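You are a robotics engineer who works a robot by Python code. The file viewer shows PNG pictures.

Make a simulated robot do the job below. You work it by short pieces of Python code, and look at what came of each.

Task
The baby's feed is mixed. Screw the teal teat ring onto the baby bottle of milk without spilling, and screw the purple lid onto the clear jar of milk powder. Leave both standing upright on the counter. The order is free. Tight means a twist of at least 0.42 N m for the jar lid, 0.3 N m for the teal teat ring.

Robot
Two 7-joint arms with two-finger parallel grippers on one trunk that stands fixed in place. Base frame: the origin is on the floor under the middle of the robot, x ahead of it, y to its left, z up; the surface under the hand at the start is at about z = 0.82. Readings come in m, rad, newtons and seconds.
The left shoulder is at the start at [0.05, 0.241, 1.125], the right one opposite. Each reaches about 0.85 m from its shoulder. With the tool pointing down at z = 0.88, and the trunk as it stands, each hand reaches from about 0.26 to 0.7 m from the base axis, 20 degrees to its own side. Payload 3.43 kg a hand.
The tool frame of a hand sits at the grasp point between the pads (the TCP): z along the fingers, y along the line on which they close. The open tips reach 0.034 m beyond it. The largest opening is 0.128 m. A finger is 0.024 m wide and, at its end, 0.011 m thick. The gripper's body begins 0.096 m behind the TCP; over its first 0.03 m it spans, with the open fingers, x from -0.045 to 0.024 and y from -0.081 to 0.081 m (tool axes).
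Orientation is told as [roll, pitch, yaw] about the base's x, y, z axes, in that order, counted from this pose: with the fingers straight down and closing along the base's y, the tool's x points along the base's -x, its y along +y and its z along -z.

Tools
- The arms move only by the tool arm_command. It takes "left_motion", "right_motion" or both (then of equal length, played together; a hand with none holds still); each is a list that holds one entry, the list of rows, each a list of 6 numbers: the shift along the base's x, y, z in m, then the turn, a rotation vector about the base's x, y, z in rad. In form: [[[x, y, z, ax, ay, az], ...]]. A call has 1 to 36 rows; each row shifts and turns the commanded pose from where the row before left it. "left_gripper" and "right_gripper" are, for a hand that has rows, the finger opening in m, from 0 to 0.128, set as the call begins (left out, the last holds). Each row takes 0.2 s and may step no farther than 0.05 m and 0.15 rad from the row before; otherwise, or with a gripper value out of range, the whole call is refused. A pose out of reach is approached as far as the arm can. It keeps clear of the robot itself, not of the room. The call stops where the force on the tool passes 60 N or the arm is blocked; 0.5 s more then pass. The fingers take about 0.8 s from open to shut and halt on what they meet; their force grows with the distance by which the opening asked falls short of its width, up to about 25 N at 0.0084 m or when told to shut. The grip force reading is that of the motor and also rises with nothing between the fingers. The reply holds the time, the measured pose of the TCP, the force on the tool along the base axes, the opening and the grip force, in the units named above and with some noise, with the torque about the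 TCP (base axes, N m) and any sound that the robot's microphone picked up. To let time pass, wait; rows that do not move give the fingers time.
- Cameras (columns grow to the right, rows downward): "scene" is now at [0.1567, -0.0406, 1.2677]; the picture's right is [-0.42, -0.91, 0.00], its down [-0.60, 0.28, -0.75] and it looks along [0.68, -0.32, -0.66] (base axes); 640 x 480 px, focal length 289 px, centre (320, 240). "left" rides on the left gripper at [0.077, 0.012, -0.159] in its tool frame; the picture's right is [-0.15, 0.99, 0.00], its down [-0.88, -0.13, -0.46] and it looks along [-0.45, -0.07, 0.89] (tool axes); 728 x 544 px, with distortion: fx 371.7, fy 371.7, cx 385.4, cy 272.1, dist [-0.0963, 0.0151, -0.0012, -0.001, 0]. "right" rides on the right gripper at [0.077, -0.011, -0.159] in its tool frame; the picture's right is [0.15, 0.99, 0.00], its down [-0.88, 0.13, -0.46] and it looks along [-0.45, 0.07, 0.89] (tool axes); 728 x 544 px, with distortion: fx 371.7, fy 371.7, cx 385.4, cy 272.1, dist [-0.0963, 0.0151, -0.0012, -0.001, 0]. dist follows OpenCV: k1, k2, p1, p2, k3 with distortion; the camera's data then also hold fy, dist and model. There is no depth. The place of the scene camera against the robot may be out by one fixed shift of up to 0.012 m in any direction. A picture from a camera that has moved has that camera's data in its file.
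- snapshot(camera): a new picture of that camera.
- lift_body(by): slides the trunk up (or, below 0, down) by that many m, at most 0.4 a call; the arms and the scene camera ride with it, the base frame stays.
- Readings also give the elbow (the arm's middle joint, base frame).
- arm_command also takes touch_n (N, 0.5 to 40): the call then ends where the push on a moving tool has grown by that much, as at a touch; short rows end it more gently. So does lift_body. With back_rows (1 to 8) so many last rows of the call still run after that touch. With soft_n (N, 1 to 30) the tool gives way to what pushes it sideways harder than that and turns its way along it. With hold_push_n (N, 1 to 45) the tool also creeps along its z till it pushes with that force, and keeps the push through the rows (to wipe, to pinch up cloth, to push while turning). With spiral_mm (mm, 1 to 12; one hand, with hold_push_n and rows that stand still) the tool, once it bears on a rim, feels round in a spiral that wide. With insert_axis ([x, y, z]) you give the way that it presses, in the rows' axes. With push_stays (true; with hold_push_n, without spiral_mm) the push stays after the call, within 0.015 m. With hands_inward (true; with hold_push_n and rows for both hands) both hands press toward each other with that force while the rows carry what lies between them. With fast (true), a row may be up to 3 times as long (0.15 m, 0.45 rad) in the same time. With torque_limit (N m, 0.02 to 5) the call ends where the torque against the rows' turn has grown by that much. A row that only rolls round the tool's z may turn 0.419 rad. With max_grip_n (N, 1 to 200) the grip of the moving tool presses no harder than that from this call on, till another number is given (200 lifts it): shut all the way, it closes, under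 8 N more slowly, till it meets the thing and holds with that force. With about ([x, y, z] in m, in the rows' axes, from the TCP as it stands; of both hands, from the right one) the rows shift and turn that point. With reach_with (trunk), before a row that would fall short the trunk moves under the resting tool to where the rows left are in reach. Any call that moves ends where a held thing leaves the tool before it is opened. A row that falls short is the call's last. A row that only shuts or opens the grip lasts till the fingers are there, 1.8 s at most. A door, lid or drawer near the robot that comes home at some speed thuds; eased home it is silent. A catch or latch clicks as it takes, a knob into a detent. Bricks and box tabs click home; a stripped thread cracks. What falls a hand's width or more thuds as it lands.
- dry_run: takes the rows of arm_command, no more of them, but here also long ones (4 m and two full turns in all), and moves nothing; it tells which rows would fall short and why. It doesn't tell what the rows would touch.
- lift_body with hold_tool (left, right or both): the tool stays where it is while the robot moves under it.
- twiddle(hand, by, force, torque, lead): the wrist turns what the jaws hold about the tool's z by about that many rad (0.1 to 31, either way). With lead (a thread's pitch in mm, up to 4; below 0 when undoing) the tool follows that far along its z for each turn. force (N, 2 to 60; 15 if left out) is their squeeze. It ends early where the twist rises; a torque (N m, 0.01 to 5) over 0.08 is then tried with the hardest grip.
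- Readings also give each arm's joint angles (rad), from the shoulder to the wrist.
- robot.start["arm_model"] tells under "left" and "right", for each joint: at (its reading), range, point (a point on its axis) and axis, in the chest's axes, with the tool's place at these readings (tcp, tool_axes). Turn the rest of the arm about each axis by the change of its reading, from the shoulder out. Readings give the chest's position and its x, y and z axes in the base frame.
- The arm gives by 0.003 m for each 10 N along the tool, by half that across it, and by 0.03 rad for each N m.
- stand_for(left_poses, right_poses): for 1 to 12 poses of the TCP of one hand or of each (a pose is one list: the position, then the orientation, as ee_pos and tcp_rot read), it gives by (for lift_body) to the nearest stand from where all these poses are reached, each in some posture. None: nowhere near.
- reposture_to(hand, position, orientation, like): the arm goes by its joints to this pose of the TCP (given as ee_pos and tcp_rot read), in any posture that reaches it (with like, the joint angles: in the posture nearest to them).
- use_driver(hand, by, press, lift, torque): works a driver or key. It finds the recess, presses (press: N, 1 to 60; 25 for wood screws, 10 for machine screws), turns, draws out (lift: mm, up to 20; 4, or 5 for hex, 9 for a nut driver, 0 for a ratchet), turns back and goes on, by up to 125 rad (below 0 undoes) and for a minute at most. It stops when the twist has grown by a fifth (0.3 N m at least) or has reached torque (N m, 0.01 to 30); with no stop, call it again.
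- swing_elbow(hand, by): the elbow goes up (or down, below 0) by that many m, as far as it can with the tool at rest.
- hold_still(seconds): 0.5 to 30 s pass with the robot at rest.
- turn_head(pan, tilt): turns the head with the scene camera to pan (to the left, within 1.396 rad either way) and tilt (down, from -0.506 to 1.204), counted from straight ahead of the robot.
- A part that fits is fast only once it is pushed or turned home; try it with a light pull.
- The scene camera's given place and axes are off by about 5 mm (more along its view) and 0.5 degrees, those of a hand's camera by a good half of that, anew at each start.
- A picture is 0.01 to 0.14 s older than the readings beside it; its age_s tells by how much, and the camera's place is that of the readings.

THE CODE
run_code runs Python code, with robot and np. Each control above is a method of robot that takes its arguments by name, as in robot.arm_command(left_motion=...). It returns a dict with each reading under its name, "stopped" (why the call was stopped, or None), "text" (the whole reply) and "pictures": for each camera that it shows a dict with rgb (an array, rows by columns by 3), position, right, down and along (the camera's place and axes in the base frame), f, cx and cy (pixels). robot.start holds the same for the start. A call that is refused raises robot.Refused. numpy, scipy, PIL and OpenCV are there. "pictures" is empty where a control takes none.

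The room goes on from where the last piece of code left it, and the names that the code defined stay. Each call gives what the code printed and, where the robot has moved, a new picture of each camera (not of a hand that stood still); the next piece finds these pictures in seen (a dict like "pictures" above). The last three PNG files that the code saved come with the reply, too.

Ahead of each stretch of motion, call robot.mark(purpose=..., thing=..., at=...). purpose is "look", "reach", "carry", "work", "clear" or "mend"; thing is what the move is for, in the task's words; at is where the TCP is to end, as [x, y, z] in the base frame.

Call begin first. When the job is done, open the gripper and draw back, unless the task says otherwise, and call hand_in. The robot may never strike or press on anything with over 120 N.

Request:
begin()

```text
The code runs in /workdir/runs/start0.
clock: 0.0
left_ee_pos: [0.441, -0.0014, 1.0717]
left_tcp_rot: [0.0, 0.0, 0.003]
left_ft_force: [-0.5, 0.6, 0.4]
left_wrist_torque: [0.0, 0.01, 0.01]
left_finger_gap: 0.1277
left_grip_force: 0.0
left_joint angles: [1.908, 0.166, -1.435, 1.393, -1.269, 1.81, -1.854]
left_elbow: [0.3407, 0.2725, 1.2312]
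right_ee_pos: [0.3854, -0.4707, 1.1384]
right_tcp_rot: [0.001, -0.001, -0.002]
right_ft_force: [0.5, -0.4, -0.9]
right_wrist_torque: [0.01, 0.01, 0.0]
right_finger_gap: 0.128
right_grip_force: 0.0
right_joint angles: [1.929, -0.178, 1.197, 1.491, 1.218, 2.011, 1.681]
right_elbow: [0.3352, -0.2054, 1.2426]
trunk travel left (down, up): [-0.296, 0.105]
chest position: [0.0006, -0.0002, 1.1241]
chest axes: [[1.0, 0.0, 0.0], [0.0, 1.0, 0.0], [0.0, 0.0, 1.0]]
head pan, tilt: [-0.438, 0.723]
at 0 s; pictures: scene, right, left
```

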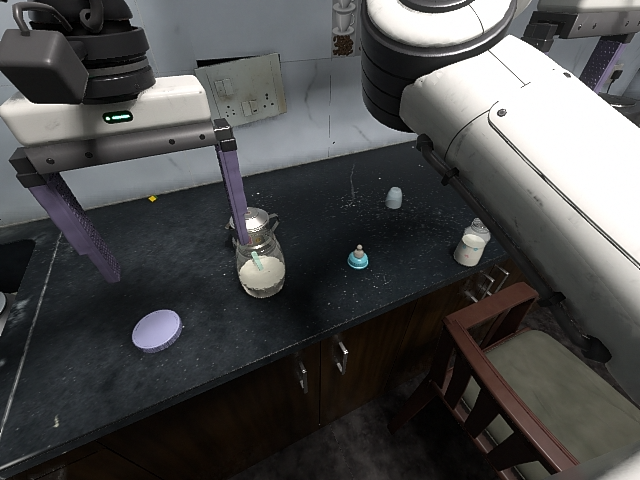

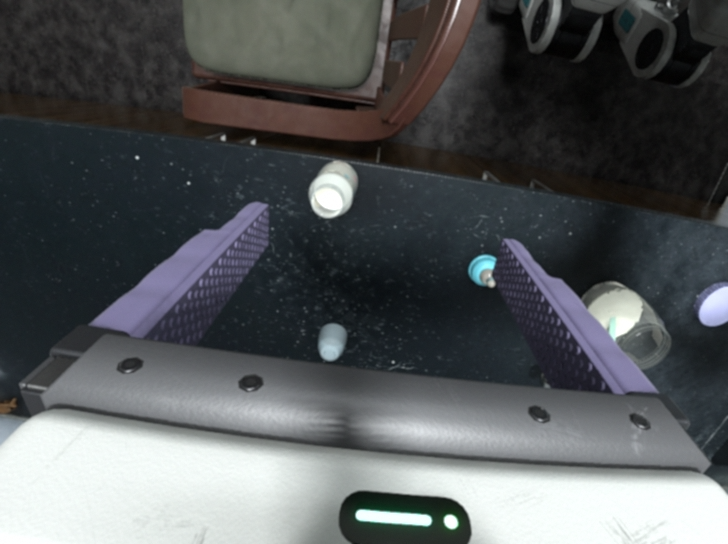

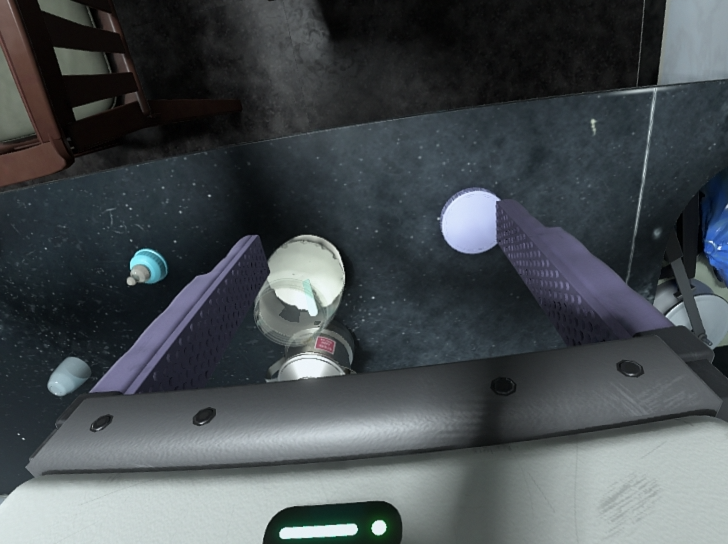

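```python
import numpy as np, cv2
from PIL import Image
S=robot.start
print(S.keys())
for k,p in S['pictures'].items():
    print(k,{a:b for a,b in p.items() if a!='rgb'})
    Image.fromarray(p['rgb']).save(f's_{k}.png')
print(S['arm_model'])
def crop(p,box,s=5,name='c.png'):
    im=Image.fromarray(p['rgb']).crop(box); im=im.resize((im.width*s,im.height*s),Image.BICUBIC); im.save(name); return im
P=S['pictures']
crop(P['scene'],(120,180,320,370),5,'c1.png')
crop(P['scene'],(330,170,510,290),6,'c2.png')
crop(P['left'],(230,170,530,390),4,'c3.png')
```

```text
dict_keys(['stopped', 'text', 'clock', 'left_ee_pos', 'left_tcp_rot', 'left_ft_force', 'left_wrist_torque', 'left_finger_gap', 'left_grip_force', 'left_joint angles', 'left_elbow', 'right_ee_pos', 'right_tcp_rot', 'right_ft_force', 'right_wrist_torque', 'right_finger_gap', 'right_grip_force', 'right_joint angles', 'right_elbow', 'trunk travel left (down, up)', 'chest position', 'chest axes', 'head pan, tilt', 'pictures', 'arm_model'])
scene {'position': array([ 0.1567, -0.0406,  1.2677]), 'right': array([-0.4239, -0.9057,  0.    ]), 'down': array([-0.5989,  0.2803, -0.7501]), 'along': array([ 0.6794, -0.318 , -0.6613]), 'f': 288.9, 'cx': 320.0, 'cy': 240.0, 'age_s': 0.045}
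right {'position': array([ 0.3068, -0.4816,  1.2961]), 'right': array([-0.1468,  0.9892, -0.0018]), 'down': array([0.8805, 0.1314, 0.4554]), 'along': array([ 0.4508,  0.0653, -0.8903]), 'f': 371.7, 'cx': 385.4, 'cy': 272.1, 'fy': 371.7, 'dist': array([-0.0963,  0.0151, -0.0012, -0.001 ,  0.    ]), 'model': 'radial', 'age_s': 0.045}
left {'position': array([0.3633, 0.0103, 1.2291]), 'right': array([ 0.1452,  0.9894, -0.0014]), 'down': array([ 0.8805, -0.1286,  0.4563]), 'along': array([ 0.4513, -0.0675, -0.8898]), 'f': 371.7, 'cx': 385.4, 'cy': 272.1, 'fy': 371.7, 'dist': array([-0.0963,  0.0151, -0.0012, -0.001 ,  0.    ]), 'model': 'radial', 'age_s': 0.024}
{'left': {'at': [1.90799, 0.16563, -1.43536, 1.39225, -1.26868, 1.80938, -1.85406], 'range': [[-1.15192, 2.96706], [-0.40143, 2.56563], [-2.56563, 2.56563], [0.03491, 2.51327], [-2.86234, 2.86234], [-2.00713, 2.00713], [-3.00197, 3.00197]], 'point': [[0.05, 0.1767, 0.0], [0.05, 0.2411, 0.0], [0.1366, 0.2565, 0.0303], [0.3407, 0.2727, 0.1048], [0.3849, 0.1899, 0.1333], [0.4406, -0.0003, 0.1815], [0.4406, -0.0003, 0.1265]], 'axis': [[0.0, -1.0, 0.0], [-0.3308, 0.0, 0.9437], [-0.9308, -0.1649, -0.3263], [0.3488, -0.1332, -0.9277], [-0.2731, 0.9325, -0.2365], [0.9597, 0.281, -0.0003], [0.0002, 0.0003, 1.0]], 'slides': [False, False, False, False, False, False, False], 'tcp': [0.4405, -0.0004, -0.0545], 'tool_axes': [[-1.0, -0.0015, 0.0002], [-0.0015, 1.0, -0.0003], [-0.0002, -0.0003, -1.0]]}, 'right': {'at': [1.92911, -0.1782, 1.19712, 1.49103, 1.21859, 2.00992, 1.68058], 'range': [[-1.15192, 2.96706], [-0.40143, 2.56563], [-2.56563, 2.56563], [0.03491, 2.51327], [-2.86234, 2.86234], [-2.00713, 2.00713], [-3.00197, 3.00197]], 'point': [[0.05, -0.1768, 0.0], [0.05, -0.2412, 0.0], [0.1357, -0.2247, 0.0321], [0.3362, -0.2045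, 0.115], [0.3642, -0.2859, 0.1621], [0.3845, -0.4693, 0.249], [0.3845, -0.4694, 0.194]], 'axis': [[0.0, -1.0, 0.0], [0.3507, 0.0, -0.9365], [0.9217, 0.1772, 0.3451], [0.3871, -0.3592, -0.8492], [0.0998, -0.8993, 0.4259], [0.9939, 0.1104, 0.0], [0.0001, -0.0008, -1.0]], 'slides': [False, False, False, False, False, False, False], 'tcp': [0.3846, -0.4695, 0.013], 'tool_axes': [[-1.0, -0.0009, -0.0001], [-0.0009, 1.0, -0.0008], [0.0001, -0.0008, -1.0]]}}
at 0 s; pictures: c1.png, c2.png, c3.png
```

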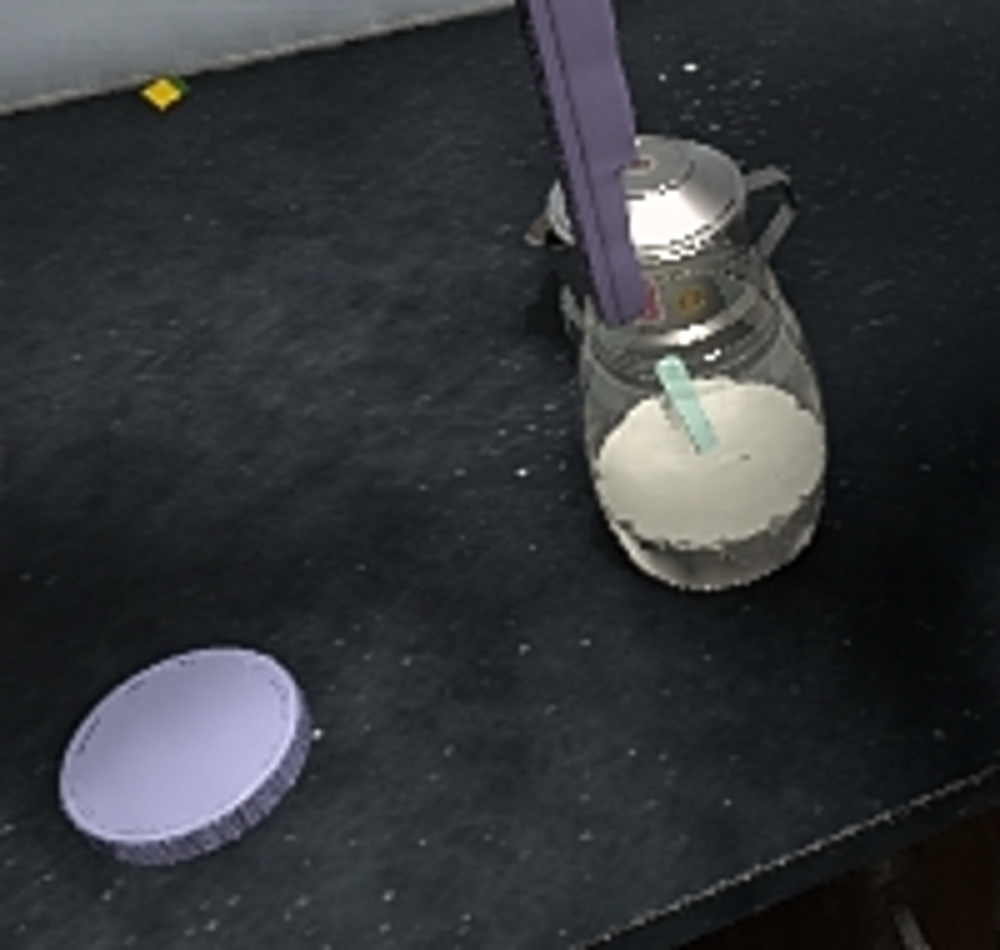

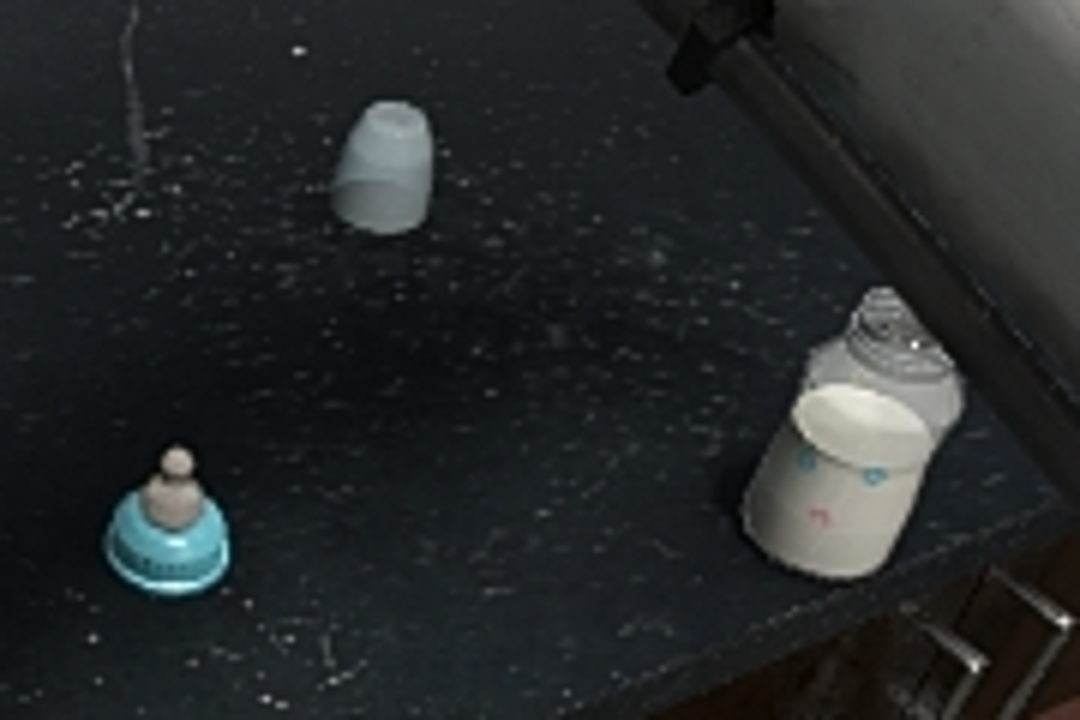

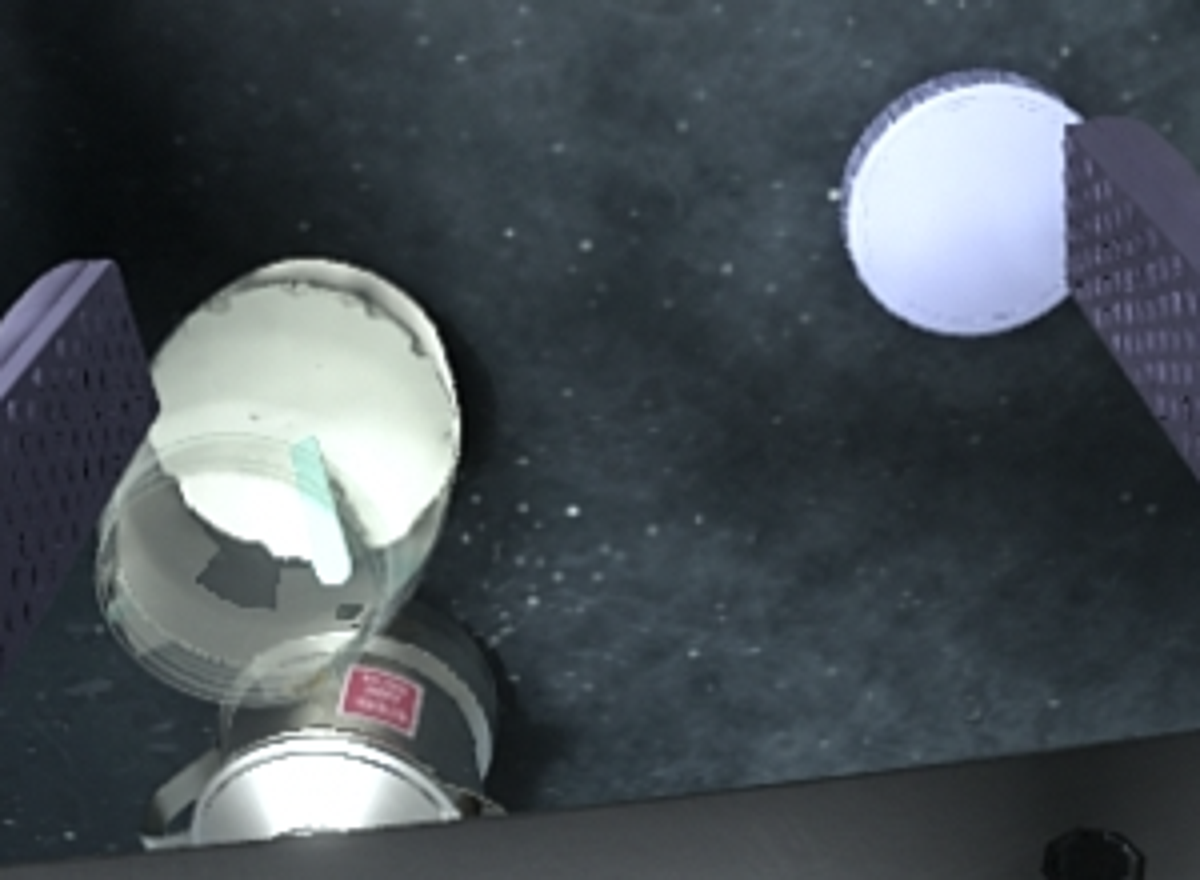

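```python
def ray(p,u,v):
    if 'dist' in p:
        K=np.array([[p['f'],0,p['cx']],[0,p['fy'],p['cy']],[0,0,1.]])
        xy=cv2.undistortPointsIter(np.array([[[u,v]]],float),K,np.array(p['dist'],float),None,None,(3,100,1e-9))[0,0]
    else: xy=((u-p['cx'])/p['f'],(v-p['cy'])/p['f'])
    d=xy[0]*np.array(p['right'])+xy[1]*np.array(p['down'])+np.array(p['along'])
    return np.array(p['position']),d/np.linalg.norm(d)
def onz(p,u,v,z):
    o,d=ray(p,u,v); return o+d*(z-o[2])/d[2]
def proj(p,X):
    X=np.atleast_2d(X)-p['position']
    c=np.stack([X@p['right'],X@p['down'],X@p['along']],1)
    x=c[:,0]/c[:,2]; y=c[:,1]/c[:,2]
    if 'dist' in p:
        k1,k2,p1,p2,k3=p['dist']; r2=x*x+y*y; f=1+k1*r2+k2*r2**2+k3*r2**3
        x,y=x*f+2*p1*x*y+p2*(r2+2*x*x), y*f+p1*(r2+2*y*y)+2*p2*x*y
    return np.stack([p['f']*x+p['cx'],p.get('fy',p['f'])*y+p['cy']],1)
def tri(*obs):
    A=np.zeros((3,3));b=np.zeros(3);R=[]
    for p,u,v in obs:
        o,d=ray(p,u,v);M=np.eye(3)-np.outer(d,d);A+=M;b+=M@o;R.append((o,M))
    X=np.linalg.solve(A,b); return X.round(4),[round(float(np.linalg.norm(M@(X-o))),4) for o,M in R]
crop(P['left'],(30,230,190,410),6,'c1.png')
crop(P['right'],(280,140,400,240),8,'c2.png')
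crop(P['right'],(450,230,728,390),4,'c3.png')
```

```text
at 0 s; pictures: c1.png, c2.png, c3.png
```

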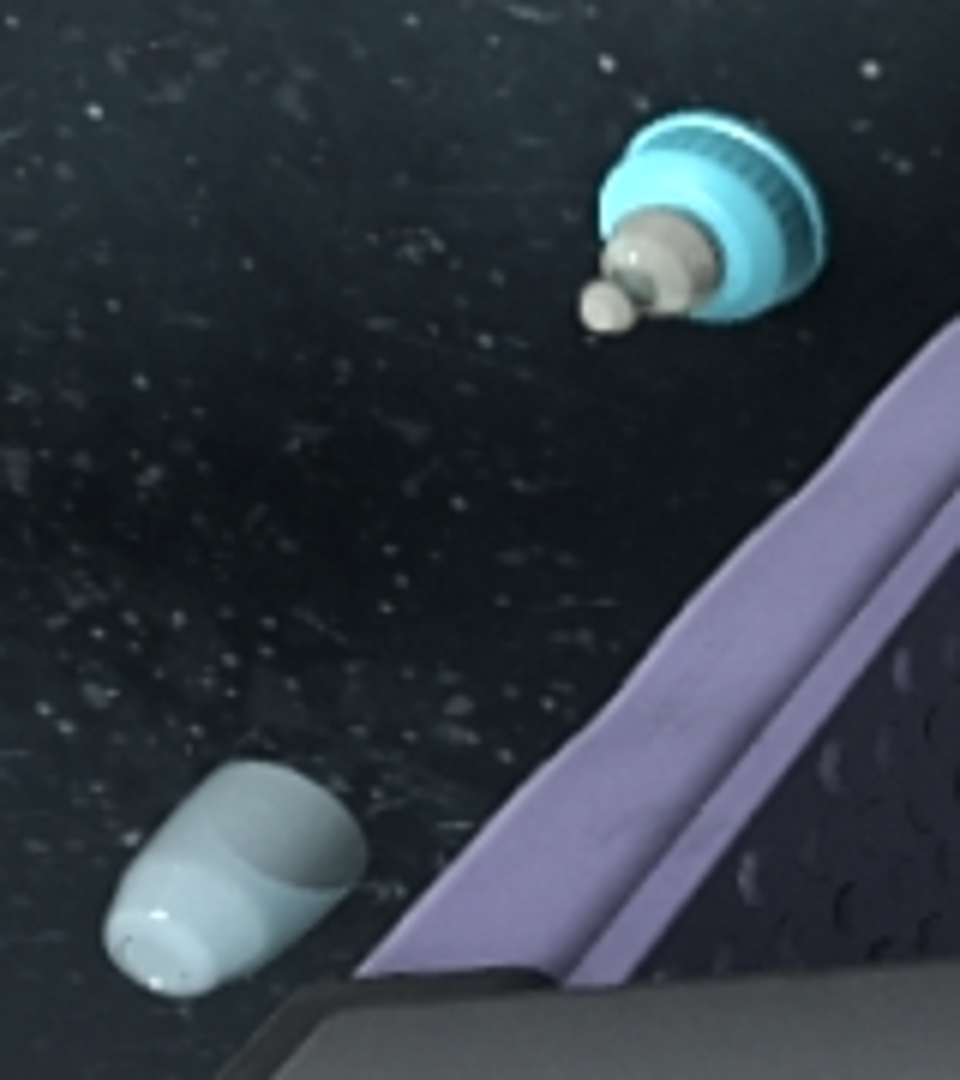

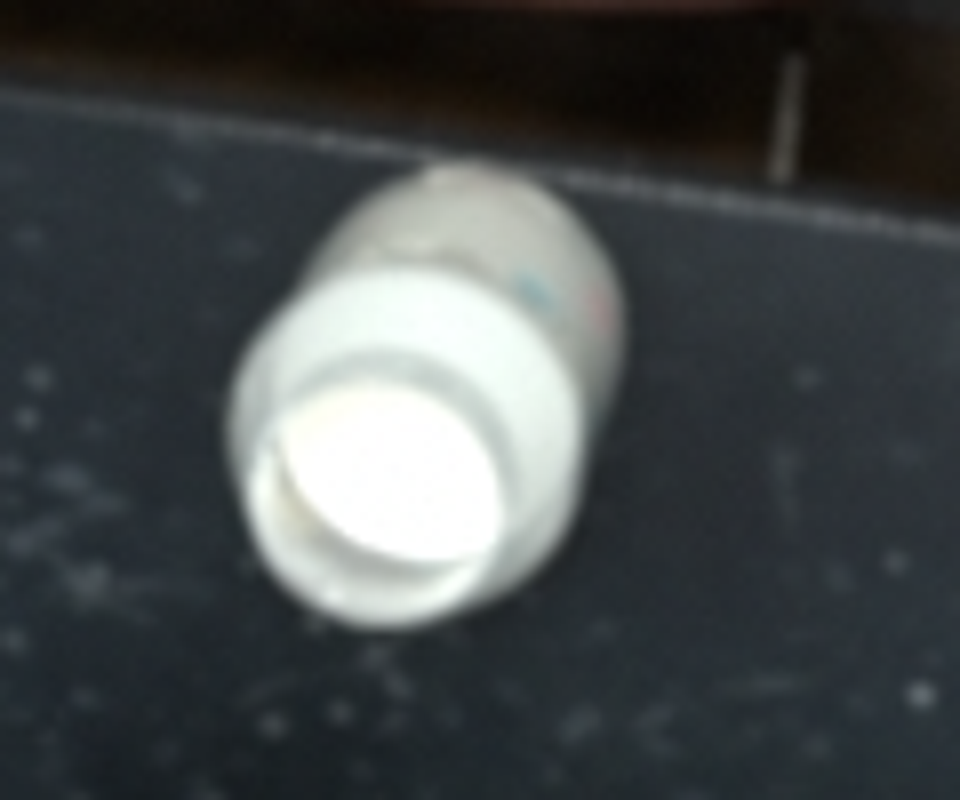

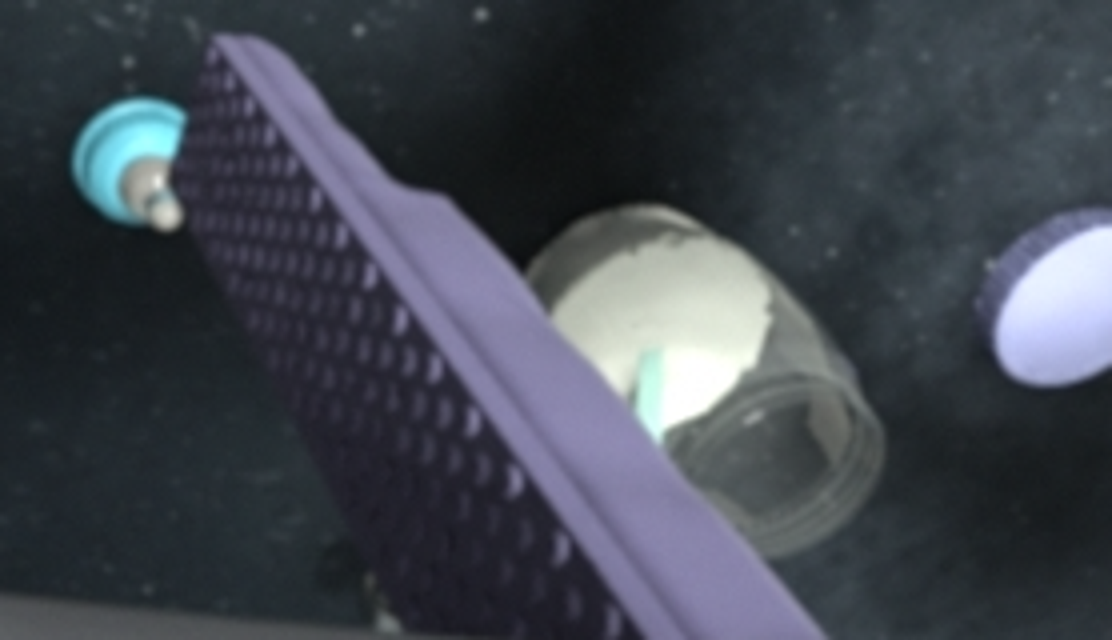

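```python
def cp(box,s,x,y): return (box[0]+(x+.5)/s-.5, box[1]+(y+.5)/s-.5)
L,R_,SC=P['left'],P['right'],P['scene']
tl=cp((30,230),6,607,307); tr=cp((450,230),4,166,215); ts=cp((330,170),6,177,461)
print('teat tip',tri((L,*tl),(R_,*tr)),tri((L,*tl),(R_,*tr),(SC,*ts)))
print('cap top',tri((L,*cp((30,230),6,160,955)),(R_,331,350)),tri((L,*cp((30,230),6,160,955)),(SC,*cp((330,170),6,395,117))))
# speck
print('speck',tri((L,*cp((30,230),6,606,63)),(R_,*cp((450,230),4,128,62))))
print('speck',tri((L,*cp((230,170),4,833,194)),(R_,*cp((450,230),4,990,265))),tri((L,*cp((230,170),4,833,194)),(SC,*cp((120,180),5,317,734))))
print('speck',tri((L,*cp((230,170),4,572,511)),(SC,*cp((120,180),5,522,471))))
for z in (0.82,0.83,0.84):
    print('lid',onz(L,*cp((230,170),4,978,209),z),onz(SC,*cp((120,180),5,181,745),z))
print('lid',tri((L,*cp((230,170),4,978,209)),(SC,*cp((120,180),5,181,745))))
print('jar mouth',tri((L,*cp((230,170),4,240,580)),(R_,*cp((450,230),4,785,470))))
print('bottle mouth',tri((R_,*cp((280,140),8,378,505)),(SC,*cp((330,170),6,905,318))))
print('bottle base',onz(R_,*cp((280,140),8,470,305),0.82),onz(SC,*cp((330,170),6,818,530),0.82))
```

```text
teat tip (array([ 0.5167, -0.31  ,  0.8694]), [0.0019, 0.0019]) (array([ 0.5188, -0.3063,  0.8653]), [0.0061, 0.0027, 0.0069])
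cap top (array([ 0.6614, -0.5098,  0.8711]), [0.0017, 0.0017]) (array([ 0.6438, -0.4774,  0.8899]), [0.004, 0.004])
speck (array([ 0.4817, -0.3221,  0.8262]), [0.002, 0.002])
speck (array([0.512 , 0.0489, 0.824 ]), [0.003, 0.003]) (array([0.5064, 0.0526, 0.8275]), [0.004, 0.004])
speck (array([ 0.5933, -0.0358,  0.8348]), [0.0048, 0.0048])
lid [0.52073667 0.09107374 0.82      ] [0.52670629 0.10140809 0.82      ]
lid [0.5168883  0.08909931 0.83      ] [0.51844168 0.09823614 0.83      ]
lid [0.51303994 0.08712489 0.84      ] [0.51017708 0.09506419 0.84      ]
lid (array([0.5131, 0.0917, 0.8374]), [0.0042, 0.0042])
jar mouth (array([ 0.5449, -0.1085,  0.937 ]), [0.0015, 0.0015])
bottle mouth (array([ 0.4319, -0.5265,  0.9104]), [0.003, 0.003])
bottle base [ 0.42240743 -0.52625163  0.82      ] [ 0.4275115  -0.52008082  0.82      ]
at 0 s; pictures: none, as the robot has not moved
```

```python
def snap(cam,n=6):
    ps=[robot.snapshot(camera=cam)['pictures'][cam] for _ in range(n)]
    p=dict(ps[0]); p['rgb']=np.mean([q['rgb'].astype(float) for q in ps],0).round().astype(np.uint8)
    for k in ('position','right','down','along'): p[k]=np.mean([q[k] for q in ps],0)
    return p
r=robot.snapshot(camera='scene'); print(r['text']); print(r.keys())
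P0={c:snap(c) for c in ('scene','left','right')}
for c in P0: print(c,P0[c]['position'],P0[c]['along'])
def ortho(p,z,x0=0.33,x1=0.8,y0=-0.7,y1=0.25,res=0.001):
    xs=np.arange(x1,x0,-res); ys=np.arange(y1,y0,-res)
    X,Y=np.meshgrid(xs,ys,indexing='ij')
    uv=proj(p,np.stack([X.ravel(),Y.ravel(),np.full(X.size,z)],1)).astype(np.float32)
    return cv2.remap(p['rgb'],uv[:,0].reshape(X.shape),uv[:,1].reshape(X.shape),cv2.INTER_CUBIC)
ims=[ortho(P0[c],0.822) for c in ('scene','left','right')]
g=lambda im:(255*(im/255.)**0.6).astype(np.uint8)
Image.fromarray(g(np.vstack(ims))).save('o.png')
```

```text
taken
dict_keys(['stopped', 'text', 'taken', 'pictures'])
scene [ 0.1567 -0.0406  1.2677] [ 0.6794 -0.318  -0.6613]
left [0.3633 0.0103 1.2291] [ 0.4513 -0.0675 -0.8898]
right [ 0.3068 -0.4816  1.2961] [ 0.4508  0.0653 -0.8903]
at 0 s; pictures: o.png
```

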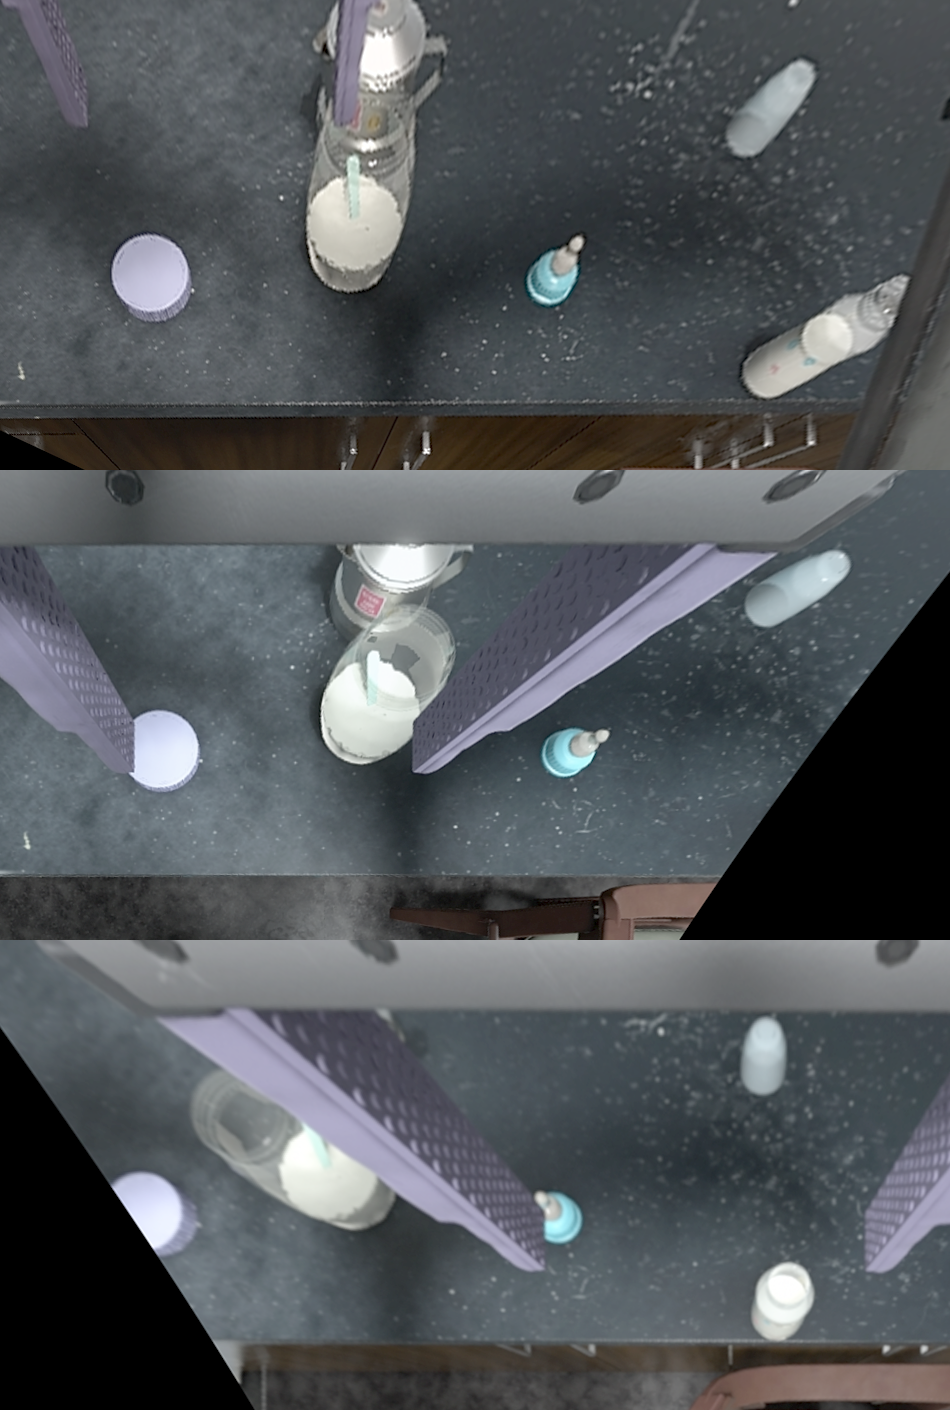

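```python
from scipy.spatial.transform import Rotation as Rot
from scipy.optimize import least_squares
CAL={c:np.zeros(6) for c in ('scene','left','right')}; ZC=0.822
for c in P0: P0[c]['cam']=c
def cal(p,C=None):
    e=(C or CAL)[p['cam']]
    M=np.stack([p['right'],p['down'],p['along']],1)
    U,_,Vt=np.linalg.svd(M); M=U@Vt
    q=dict(p); q['position']=p['position']+M@e[:3]; M2=M@Rot.from_rotvec(e[3:]).as_matrix()
    q['right'],q['down'],q['along']=M2.T; return q
def norm_xy(p,uv):
    uv=np.asarray(uv,float).reshape(-1,2)
    if 'dist' in p:
        K=np.array([[p['f'],0,p['cx']],[0,p['fy'],p['cy']],[0,0,1.]])
        return cv2.undistortPointsIter(uv[:,None,:].copy(),K,np.array(p['dist'],float),None,None,(3,100,1e-9))[:,0]
    return (uv-[p['cx'],p['cy']])/p['f']
def plane_pts(q,xy,z):
    d=xy[:,:1]*q['right']+xy[:,1:]*q['down']+q['along']
    return q['position']+d*((z-q['position'][2])/d[:,2:])
def hp(im):
    gq=cv2.cvtColor(im,cv2.COLOR_RGB2GRAY).astype(np.float32); gq=np.log(gq+10)
    return cv2.GaussianBlur(gq,(0,0),1.6)-cv2.GaussianBlur(gq,(0,0),5)
def match(pa,pb,w=18,sr=20,thr=0.7,step=18):
    a,b=cal(pa),cal(pb); A,B=ortho(a,ZC),ortho(b,ZC); ha,hb=hp(A),hp(B)
    def ok(I):
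        m=cv2.medianBlur(I,7).astype(int); return (m.max(2)>6)&(m.max(2)<125)&(m[...,0]<=m[...,1]+1)
    oa,ob=ok(A),ok(B); out=[]
    for i in range(w+sr,400-w,step):
        for j in range(w+sr,A.shape[1]-w-sr,step):
            if oa[i-w-4:i+w+5,j-w-4:j+w+5].mean()<0.995: continue
            t=ha[i-w:i+w+1,j-w:j+w+1]
            r=cv2.matchTemplate(hb[i-w-sr:i+w+sr+1,j-w-sr:j+w+sr+1],t,cv2.TM_CCOEFF_NORMED)
            _,mx,_,(x,y)=cv2.minMaxLoc(r)
            if mx<thr or not(0<x<2*sr and 0<y<2*sr): continue
            r2=r.copy(); r2[max(0,y-4):y+5,max(0,x-4):x+5]=-1
            if r2.max()>mx-0.15: continue
            dx=x-sr+0.5*(r[y,x-1]-r[y,x+1])/(r[y,x-1]-2*mx+r[y,x+1]); dy=y-sr+0.5*(r[y-1,x]-r[y+1,x])/(r[y-1,x]-2*mx+r[y+1,x])
            ii,jj=i+y-sr,j+x-sr
            if ob[ii-w:ii+w+1,jj-w:jj+w+1].mean()<0.995: continue
            Xa=[0.8-i*.001,0.25-j*.001,ZC]; Xb=[0.8-(i+dy)*.001,0.25-(j+dx)*.001,ZC]
            out.append(np.r_[proj(a,Xa)[0],proj(b,Xb)[0]])
    out=np.array(out).reshape(-1,4)
    if len(out)==0: return None
    return (pa,pb,norm_xy(pa,out[:,:2]),norm_xy(pb,out[:,2:]))
M=[match(P0[a],P0[b]) for a,b in (('left','scene'),('left','right'),('right','scene'))]
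print([len(m[2]) for m in M])
KP=[]  # known 3D points: (pic,uv,X)
ZPRI=(0.82,0.004)
def adjust():
    global CAL,ZC
    def unp(x): return {'scene':x[:6],'left':x[6:12],'right':x[12:18]},x[18]
    def res(x):
        C,z=unp(x); r=[]
        for pa,pb,a,b in M:
            wgt=min(1,np.sqrt(25/len(a)))
            r.append(wgt*((plane_pts(cal(pa,C),a,z)-plane_pts(cal(pb,C),b,z))[:,:2]/0.0007).ravel())
        for p,uv,X in KP: r.append((proj(cal(p,C),X)[0]-uv)/1.5)
        r.append(x[:3]/0.008); r.append(x[3:6]/0.008)
        for o in (6,12): r.append(x[o:o+3]/0.0025); r.append(x[o+3:o+6]/0.004)
        r.append([(z-ZPRI[0])/ZPRI[1]]); return np.concatenate(r)
    s=least_squares(res,np.r_[CAL['scene'],CAL['left'],CAL['right'],ZC],loss='soft_l1',x_scale=0.001)
    CAL,ZC=unp(s.x); sd=np.sqrt(np.diag(np.linalg.inv(s.jac.T@s.jac)))
    for i,c in enumerate(CAL): print(c,(CAL[c]*1000).round(1),'sd',(sd[6*i:6*i+6]*1000).round(1))
    print('z',round(ZC,4),sd[18].round(4),'med res mm',[round(1000*np.median(np.linalg.norm(plane_pts(cal(pa),a,ZC)-plane_pts(cal(pb),b,ZC),axis=1)),2) for pa,pb,a,b in M])
adjust()
crop(P0['scene'],(80,200,280,310),6,'c1.png')
crop(P0['left'],(220,180,540,290),4,'c2.png')
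crop(P0['right'],(230,185,550,295),4,'c3.png')
```

```text
[315, 228, 331]
scene [ 2.5 -4.9 -2.5 -1.7 10.3  1.9] sd [2.1 2.1 2.6 1.6 2.7 2.1]
left [ 0.5 -0.1  2.7 -3.8  2.6  1.2] sd [2.3 1.9 2.3 2.  1.9 2.7]
right [-0.  -0.5 -0.9  2.  -0.1 -3.6] sd [2.3 2.  2.2 1.9 1.9 2.7]
z 0.822 0.003 med res mm [np.float64(0.16), np.float64(0.16), np.float64(0.28)]
at 0 s; pictures: c1.png, c2.png, c3.png
```

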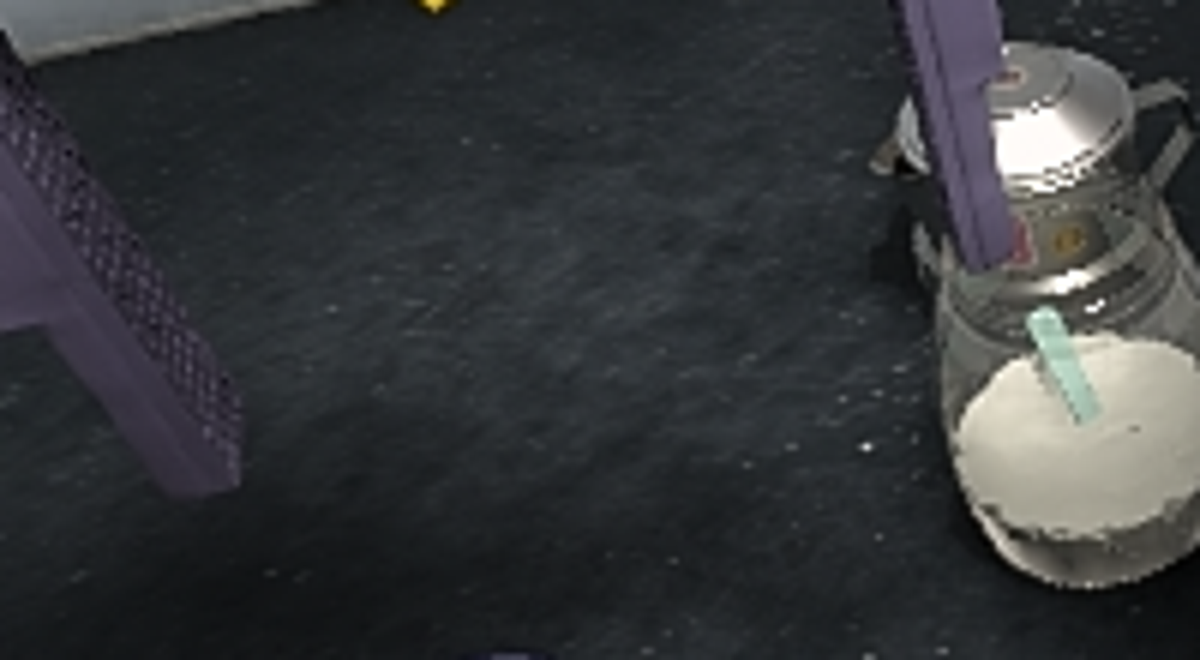

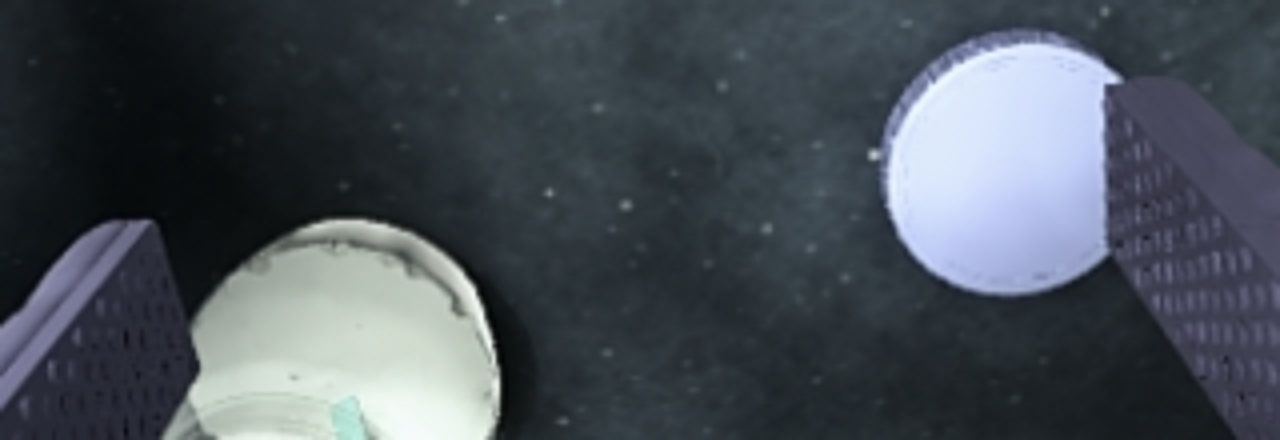

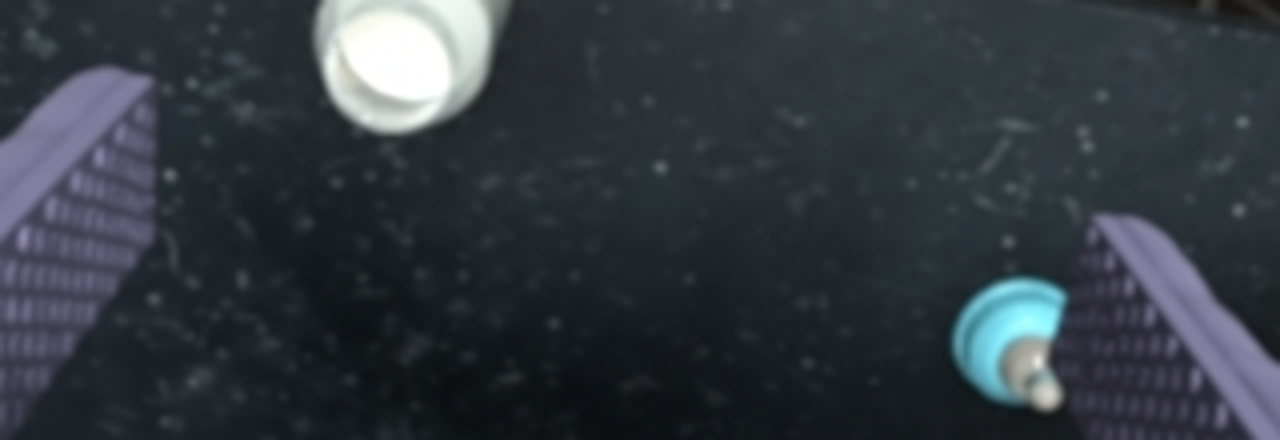

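```python
def circ(c,r,n=90):
    t=np.linspace(0,2*np.pi,n); return np.stack([c[0]+r*np.cos(t),c[1]+r*np.sin(t),np.full(n,c[2])],1)
def over(p,box,s,curves=(),gamma=0.8):
    q=cal(p); im=Image.fromarray(p['rgb']).crop(box); im=np.array(im.resize((im.width*s,im.height*s),Image.BICUBIC))
    im=(255*(im/255.)**gamma).astype(np.uint8).copy()
    cols=[(255,0,0),(0,255,0),(255,255,0),(255,0,255),(0,120,255),(255,128,0)]
    for k,X in enumerate(curves):
        uv=(proj(q,X)-box[:2]+.5)*s-.5
        for u,v in uv:
            if abs(u)<1e4 and abs(v)<1e4: cv2.circle(im,(int(round(u)),int(round(v))),1,cols[k%6],-1)
    return im
def around(p,X,half,curves=(),size=520,gamma=0.8):
    q=cal(p); u,v=proj(q,X)[0]; h=int(half*q['f']/((np.array(X)-q['position'])@q['along']))
    s=max(1,size//(2*h)); im=over(p,(int(u)-h,int(v)-h,int(u)+h,int(v)+h),s,curves,gamma)
    out=np.zeros((max(size,im.shape[0]),max(size,im.shape[1]),3),np.uint8); out[:im.shape[0],:im.shape[1]]=im; return out[:size,:size]
def sideview(p,c,z0,z1,half,res=0.0002,gamma=0.8,grid=True):
    q=cal(p); d=np.r_[np.array(c[:2])-q['position'][:2],0]; d/=np.linalg.norm(d); e=np.array([d[1],-d[0],0])
    zs=np.arange(z1,z0,-res); ss=np.arange(-half,half,res); Z,S_=np.meshgrid(zs,ss,indexing='ij')
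    X=np.stack([c[0]+S_*e[0],c[1]+S_*e[1],Z],-1).reshape(-1,3); uv=proj(q,X).astype(np.float32)
    im=cv2.remap(p['rgb'],uv[:,0].reshape(Z.shape),uv[:,1].reshape(Z.shape),cv2.INTER_CUBIC)
    im=(255*(im/255.)**gamma).astype(np.uint8).copy()
    if grid:
        for z in np.arange(np.ceil(z0*100)/100,z1,0.01):
            i=int(round((z1-z)/res)); cv2.putText(im,f'{z:.2f}',(0,i+4),0,0.4,(255,255,0),1)
            for s in np.arange(-np.floor(half*100)/100,half,0.01): cv2.circle(im,(int(round((s+half)/res)),i),1,(255,0,0) if abs(s)>1e-6 else (0,255,0),-1)
    return im
def fitcirc(obs,x0,zfix=None):
    O=[(cal(p),norm_xy(p,uv)) for p,uv in obs]
    def res(x):
        z=x[2] if zfix is None else zfix
        return np.concatenate([np.linalg.norm(plane_pts(q,xy,z)[:,:2]-x[:2],axis=1)-x[3] for q,xy in O])
    s=least_squares(res,x0,x_scale=0.001); return s.x.round(4),round(float(np.std(s.fun)*1000),2)
def pts(box,s,l): return [cp(box,s,*a) for a in l]
L,R_,SC=[cal(P0[c]) for c in ('left','right','scene')]
print('teat tip',tri((L,*tl),(R_,*tr),(SC,*ts)))
lid=fitcirc([(P0['left'],pts((230,170),4,[(848,215),(875,150),(930,100),(1000,84),(1055,102),(865,280),(910,322),(970,336),(1030,322)])),
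 (P0['scene'],pts((120,180),5,[(61,780),(85,720),(150,665),(230,647),(285,670),(300,710),(270,770),(200,825),(130,843),(80,825)])),
 (P0['right'],pts((450,230),4,[(995,335),(1010,290),(1055,247),(1100,227),(1010,372),(1050,386),(1100,372)]))],[.513,.088,.84,.037]); print('lid',lid)
jar=fitcirc([(P0['left'],pts((230,170),4,[(99,600),(125,655),(180,693),(240,705),(300,695),(350,660),(105,535)])),
 (P0['right'],pts((450,230),4,[(885,455),(868,498),(830,537),(780,557),(875,415)]))],[.545,-.108,.937,.035]); print('jar',jar)
bot=fitcirc([(P0['right'],pts((280,140),8,[(246,490),(270,565),(330,618),(390,630),(460,605),(505,545),(512,470),(470,400),(385,368),(290,400)]))],[.43,-.526,.91,.018],0.915); print('bot',bot)
print('bottle mouth',tri((R_,*cp((280,140),8,378,500)),(SC,*cp((330,170),6,905,318))))
Image.fromarray(np.hstack([sideview(P0[c],(0.425,-0.525),0.79,0.95,0.045) for c in ('scene','right')])).save('c1.png')
Image.fromarray(np.hstack([sideview(P0[c],(0.545,-0.108),0.77,1.0,0.06,res=0.0003) for c in ('scene','right','left')])).save('c2.png')
tt=tri((L,*tl),(R_,*tr),(SC,*ts))[0]
Image.fromarray(np.hstack([sideview(P0[c],tt,0.79,0.89,0.03,res=0.00015) for c in ('scene','right','left')])).save('c3.png')
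```

```text
teat tip (array([ 0.518 , -0.3088,  0.8662]), [0.0002, 0.0002, 0.0001])
lid (array([0.5192, 0.0896, 0.8352, 0.0372]), 0.62)
jar (array([ 0.5461, -0.1082,  0.9408,  0.0322]), 0.53)
bot (array([ 0.4255, -0.5272,  0.9099,  0.0178]), 0.32)
bottle mouth (array([ 0.4245, -0.5264,  0.9218]), [0.0011, 0.0011])
at 0 s; pictures: c1.png, c2.png, c3.png
```

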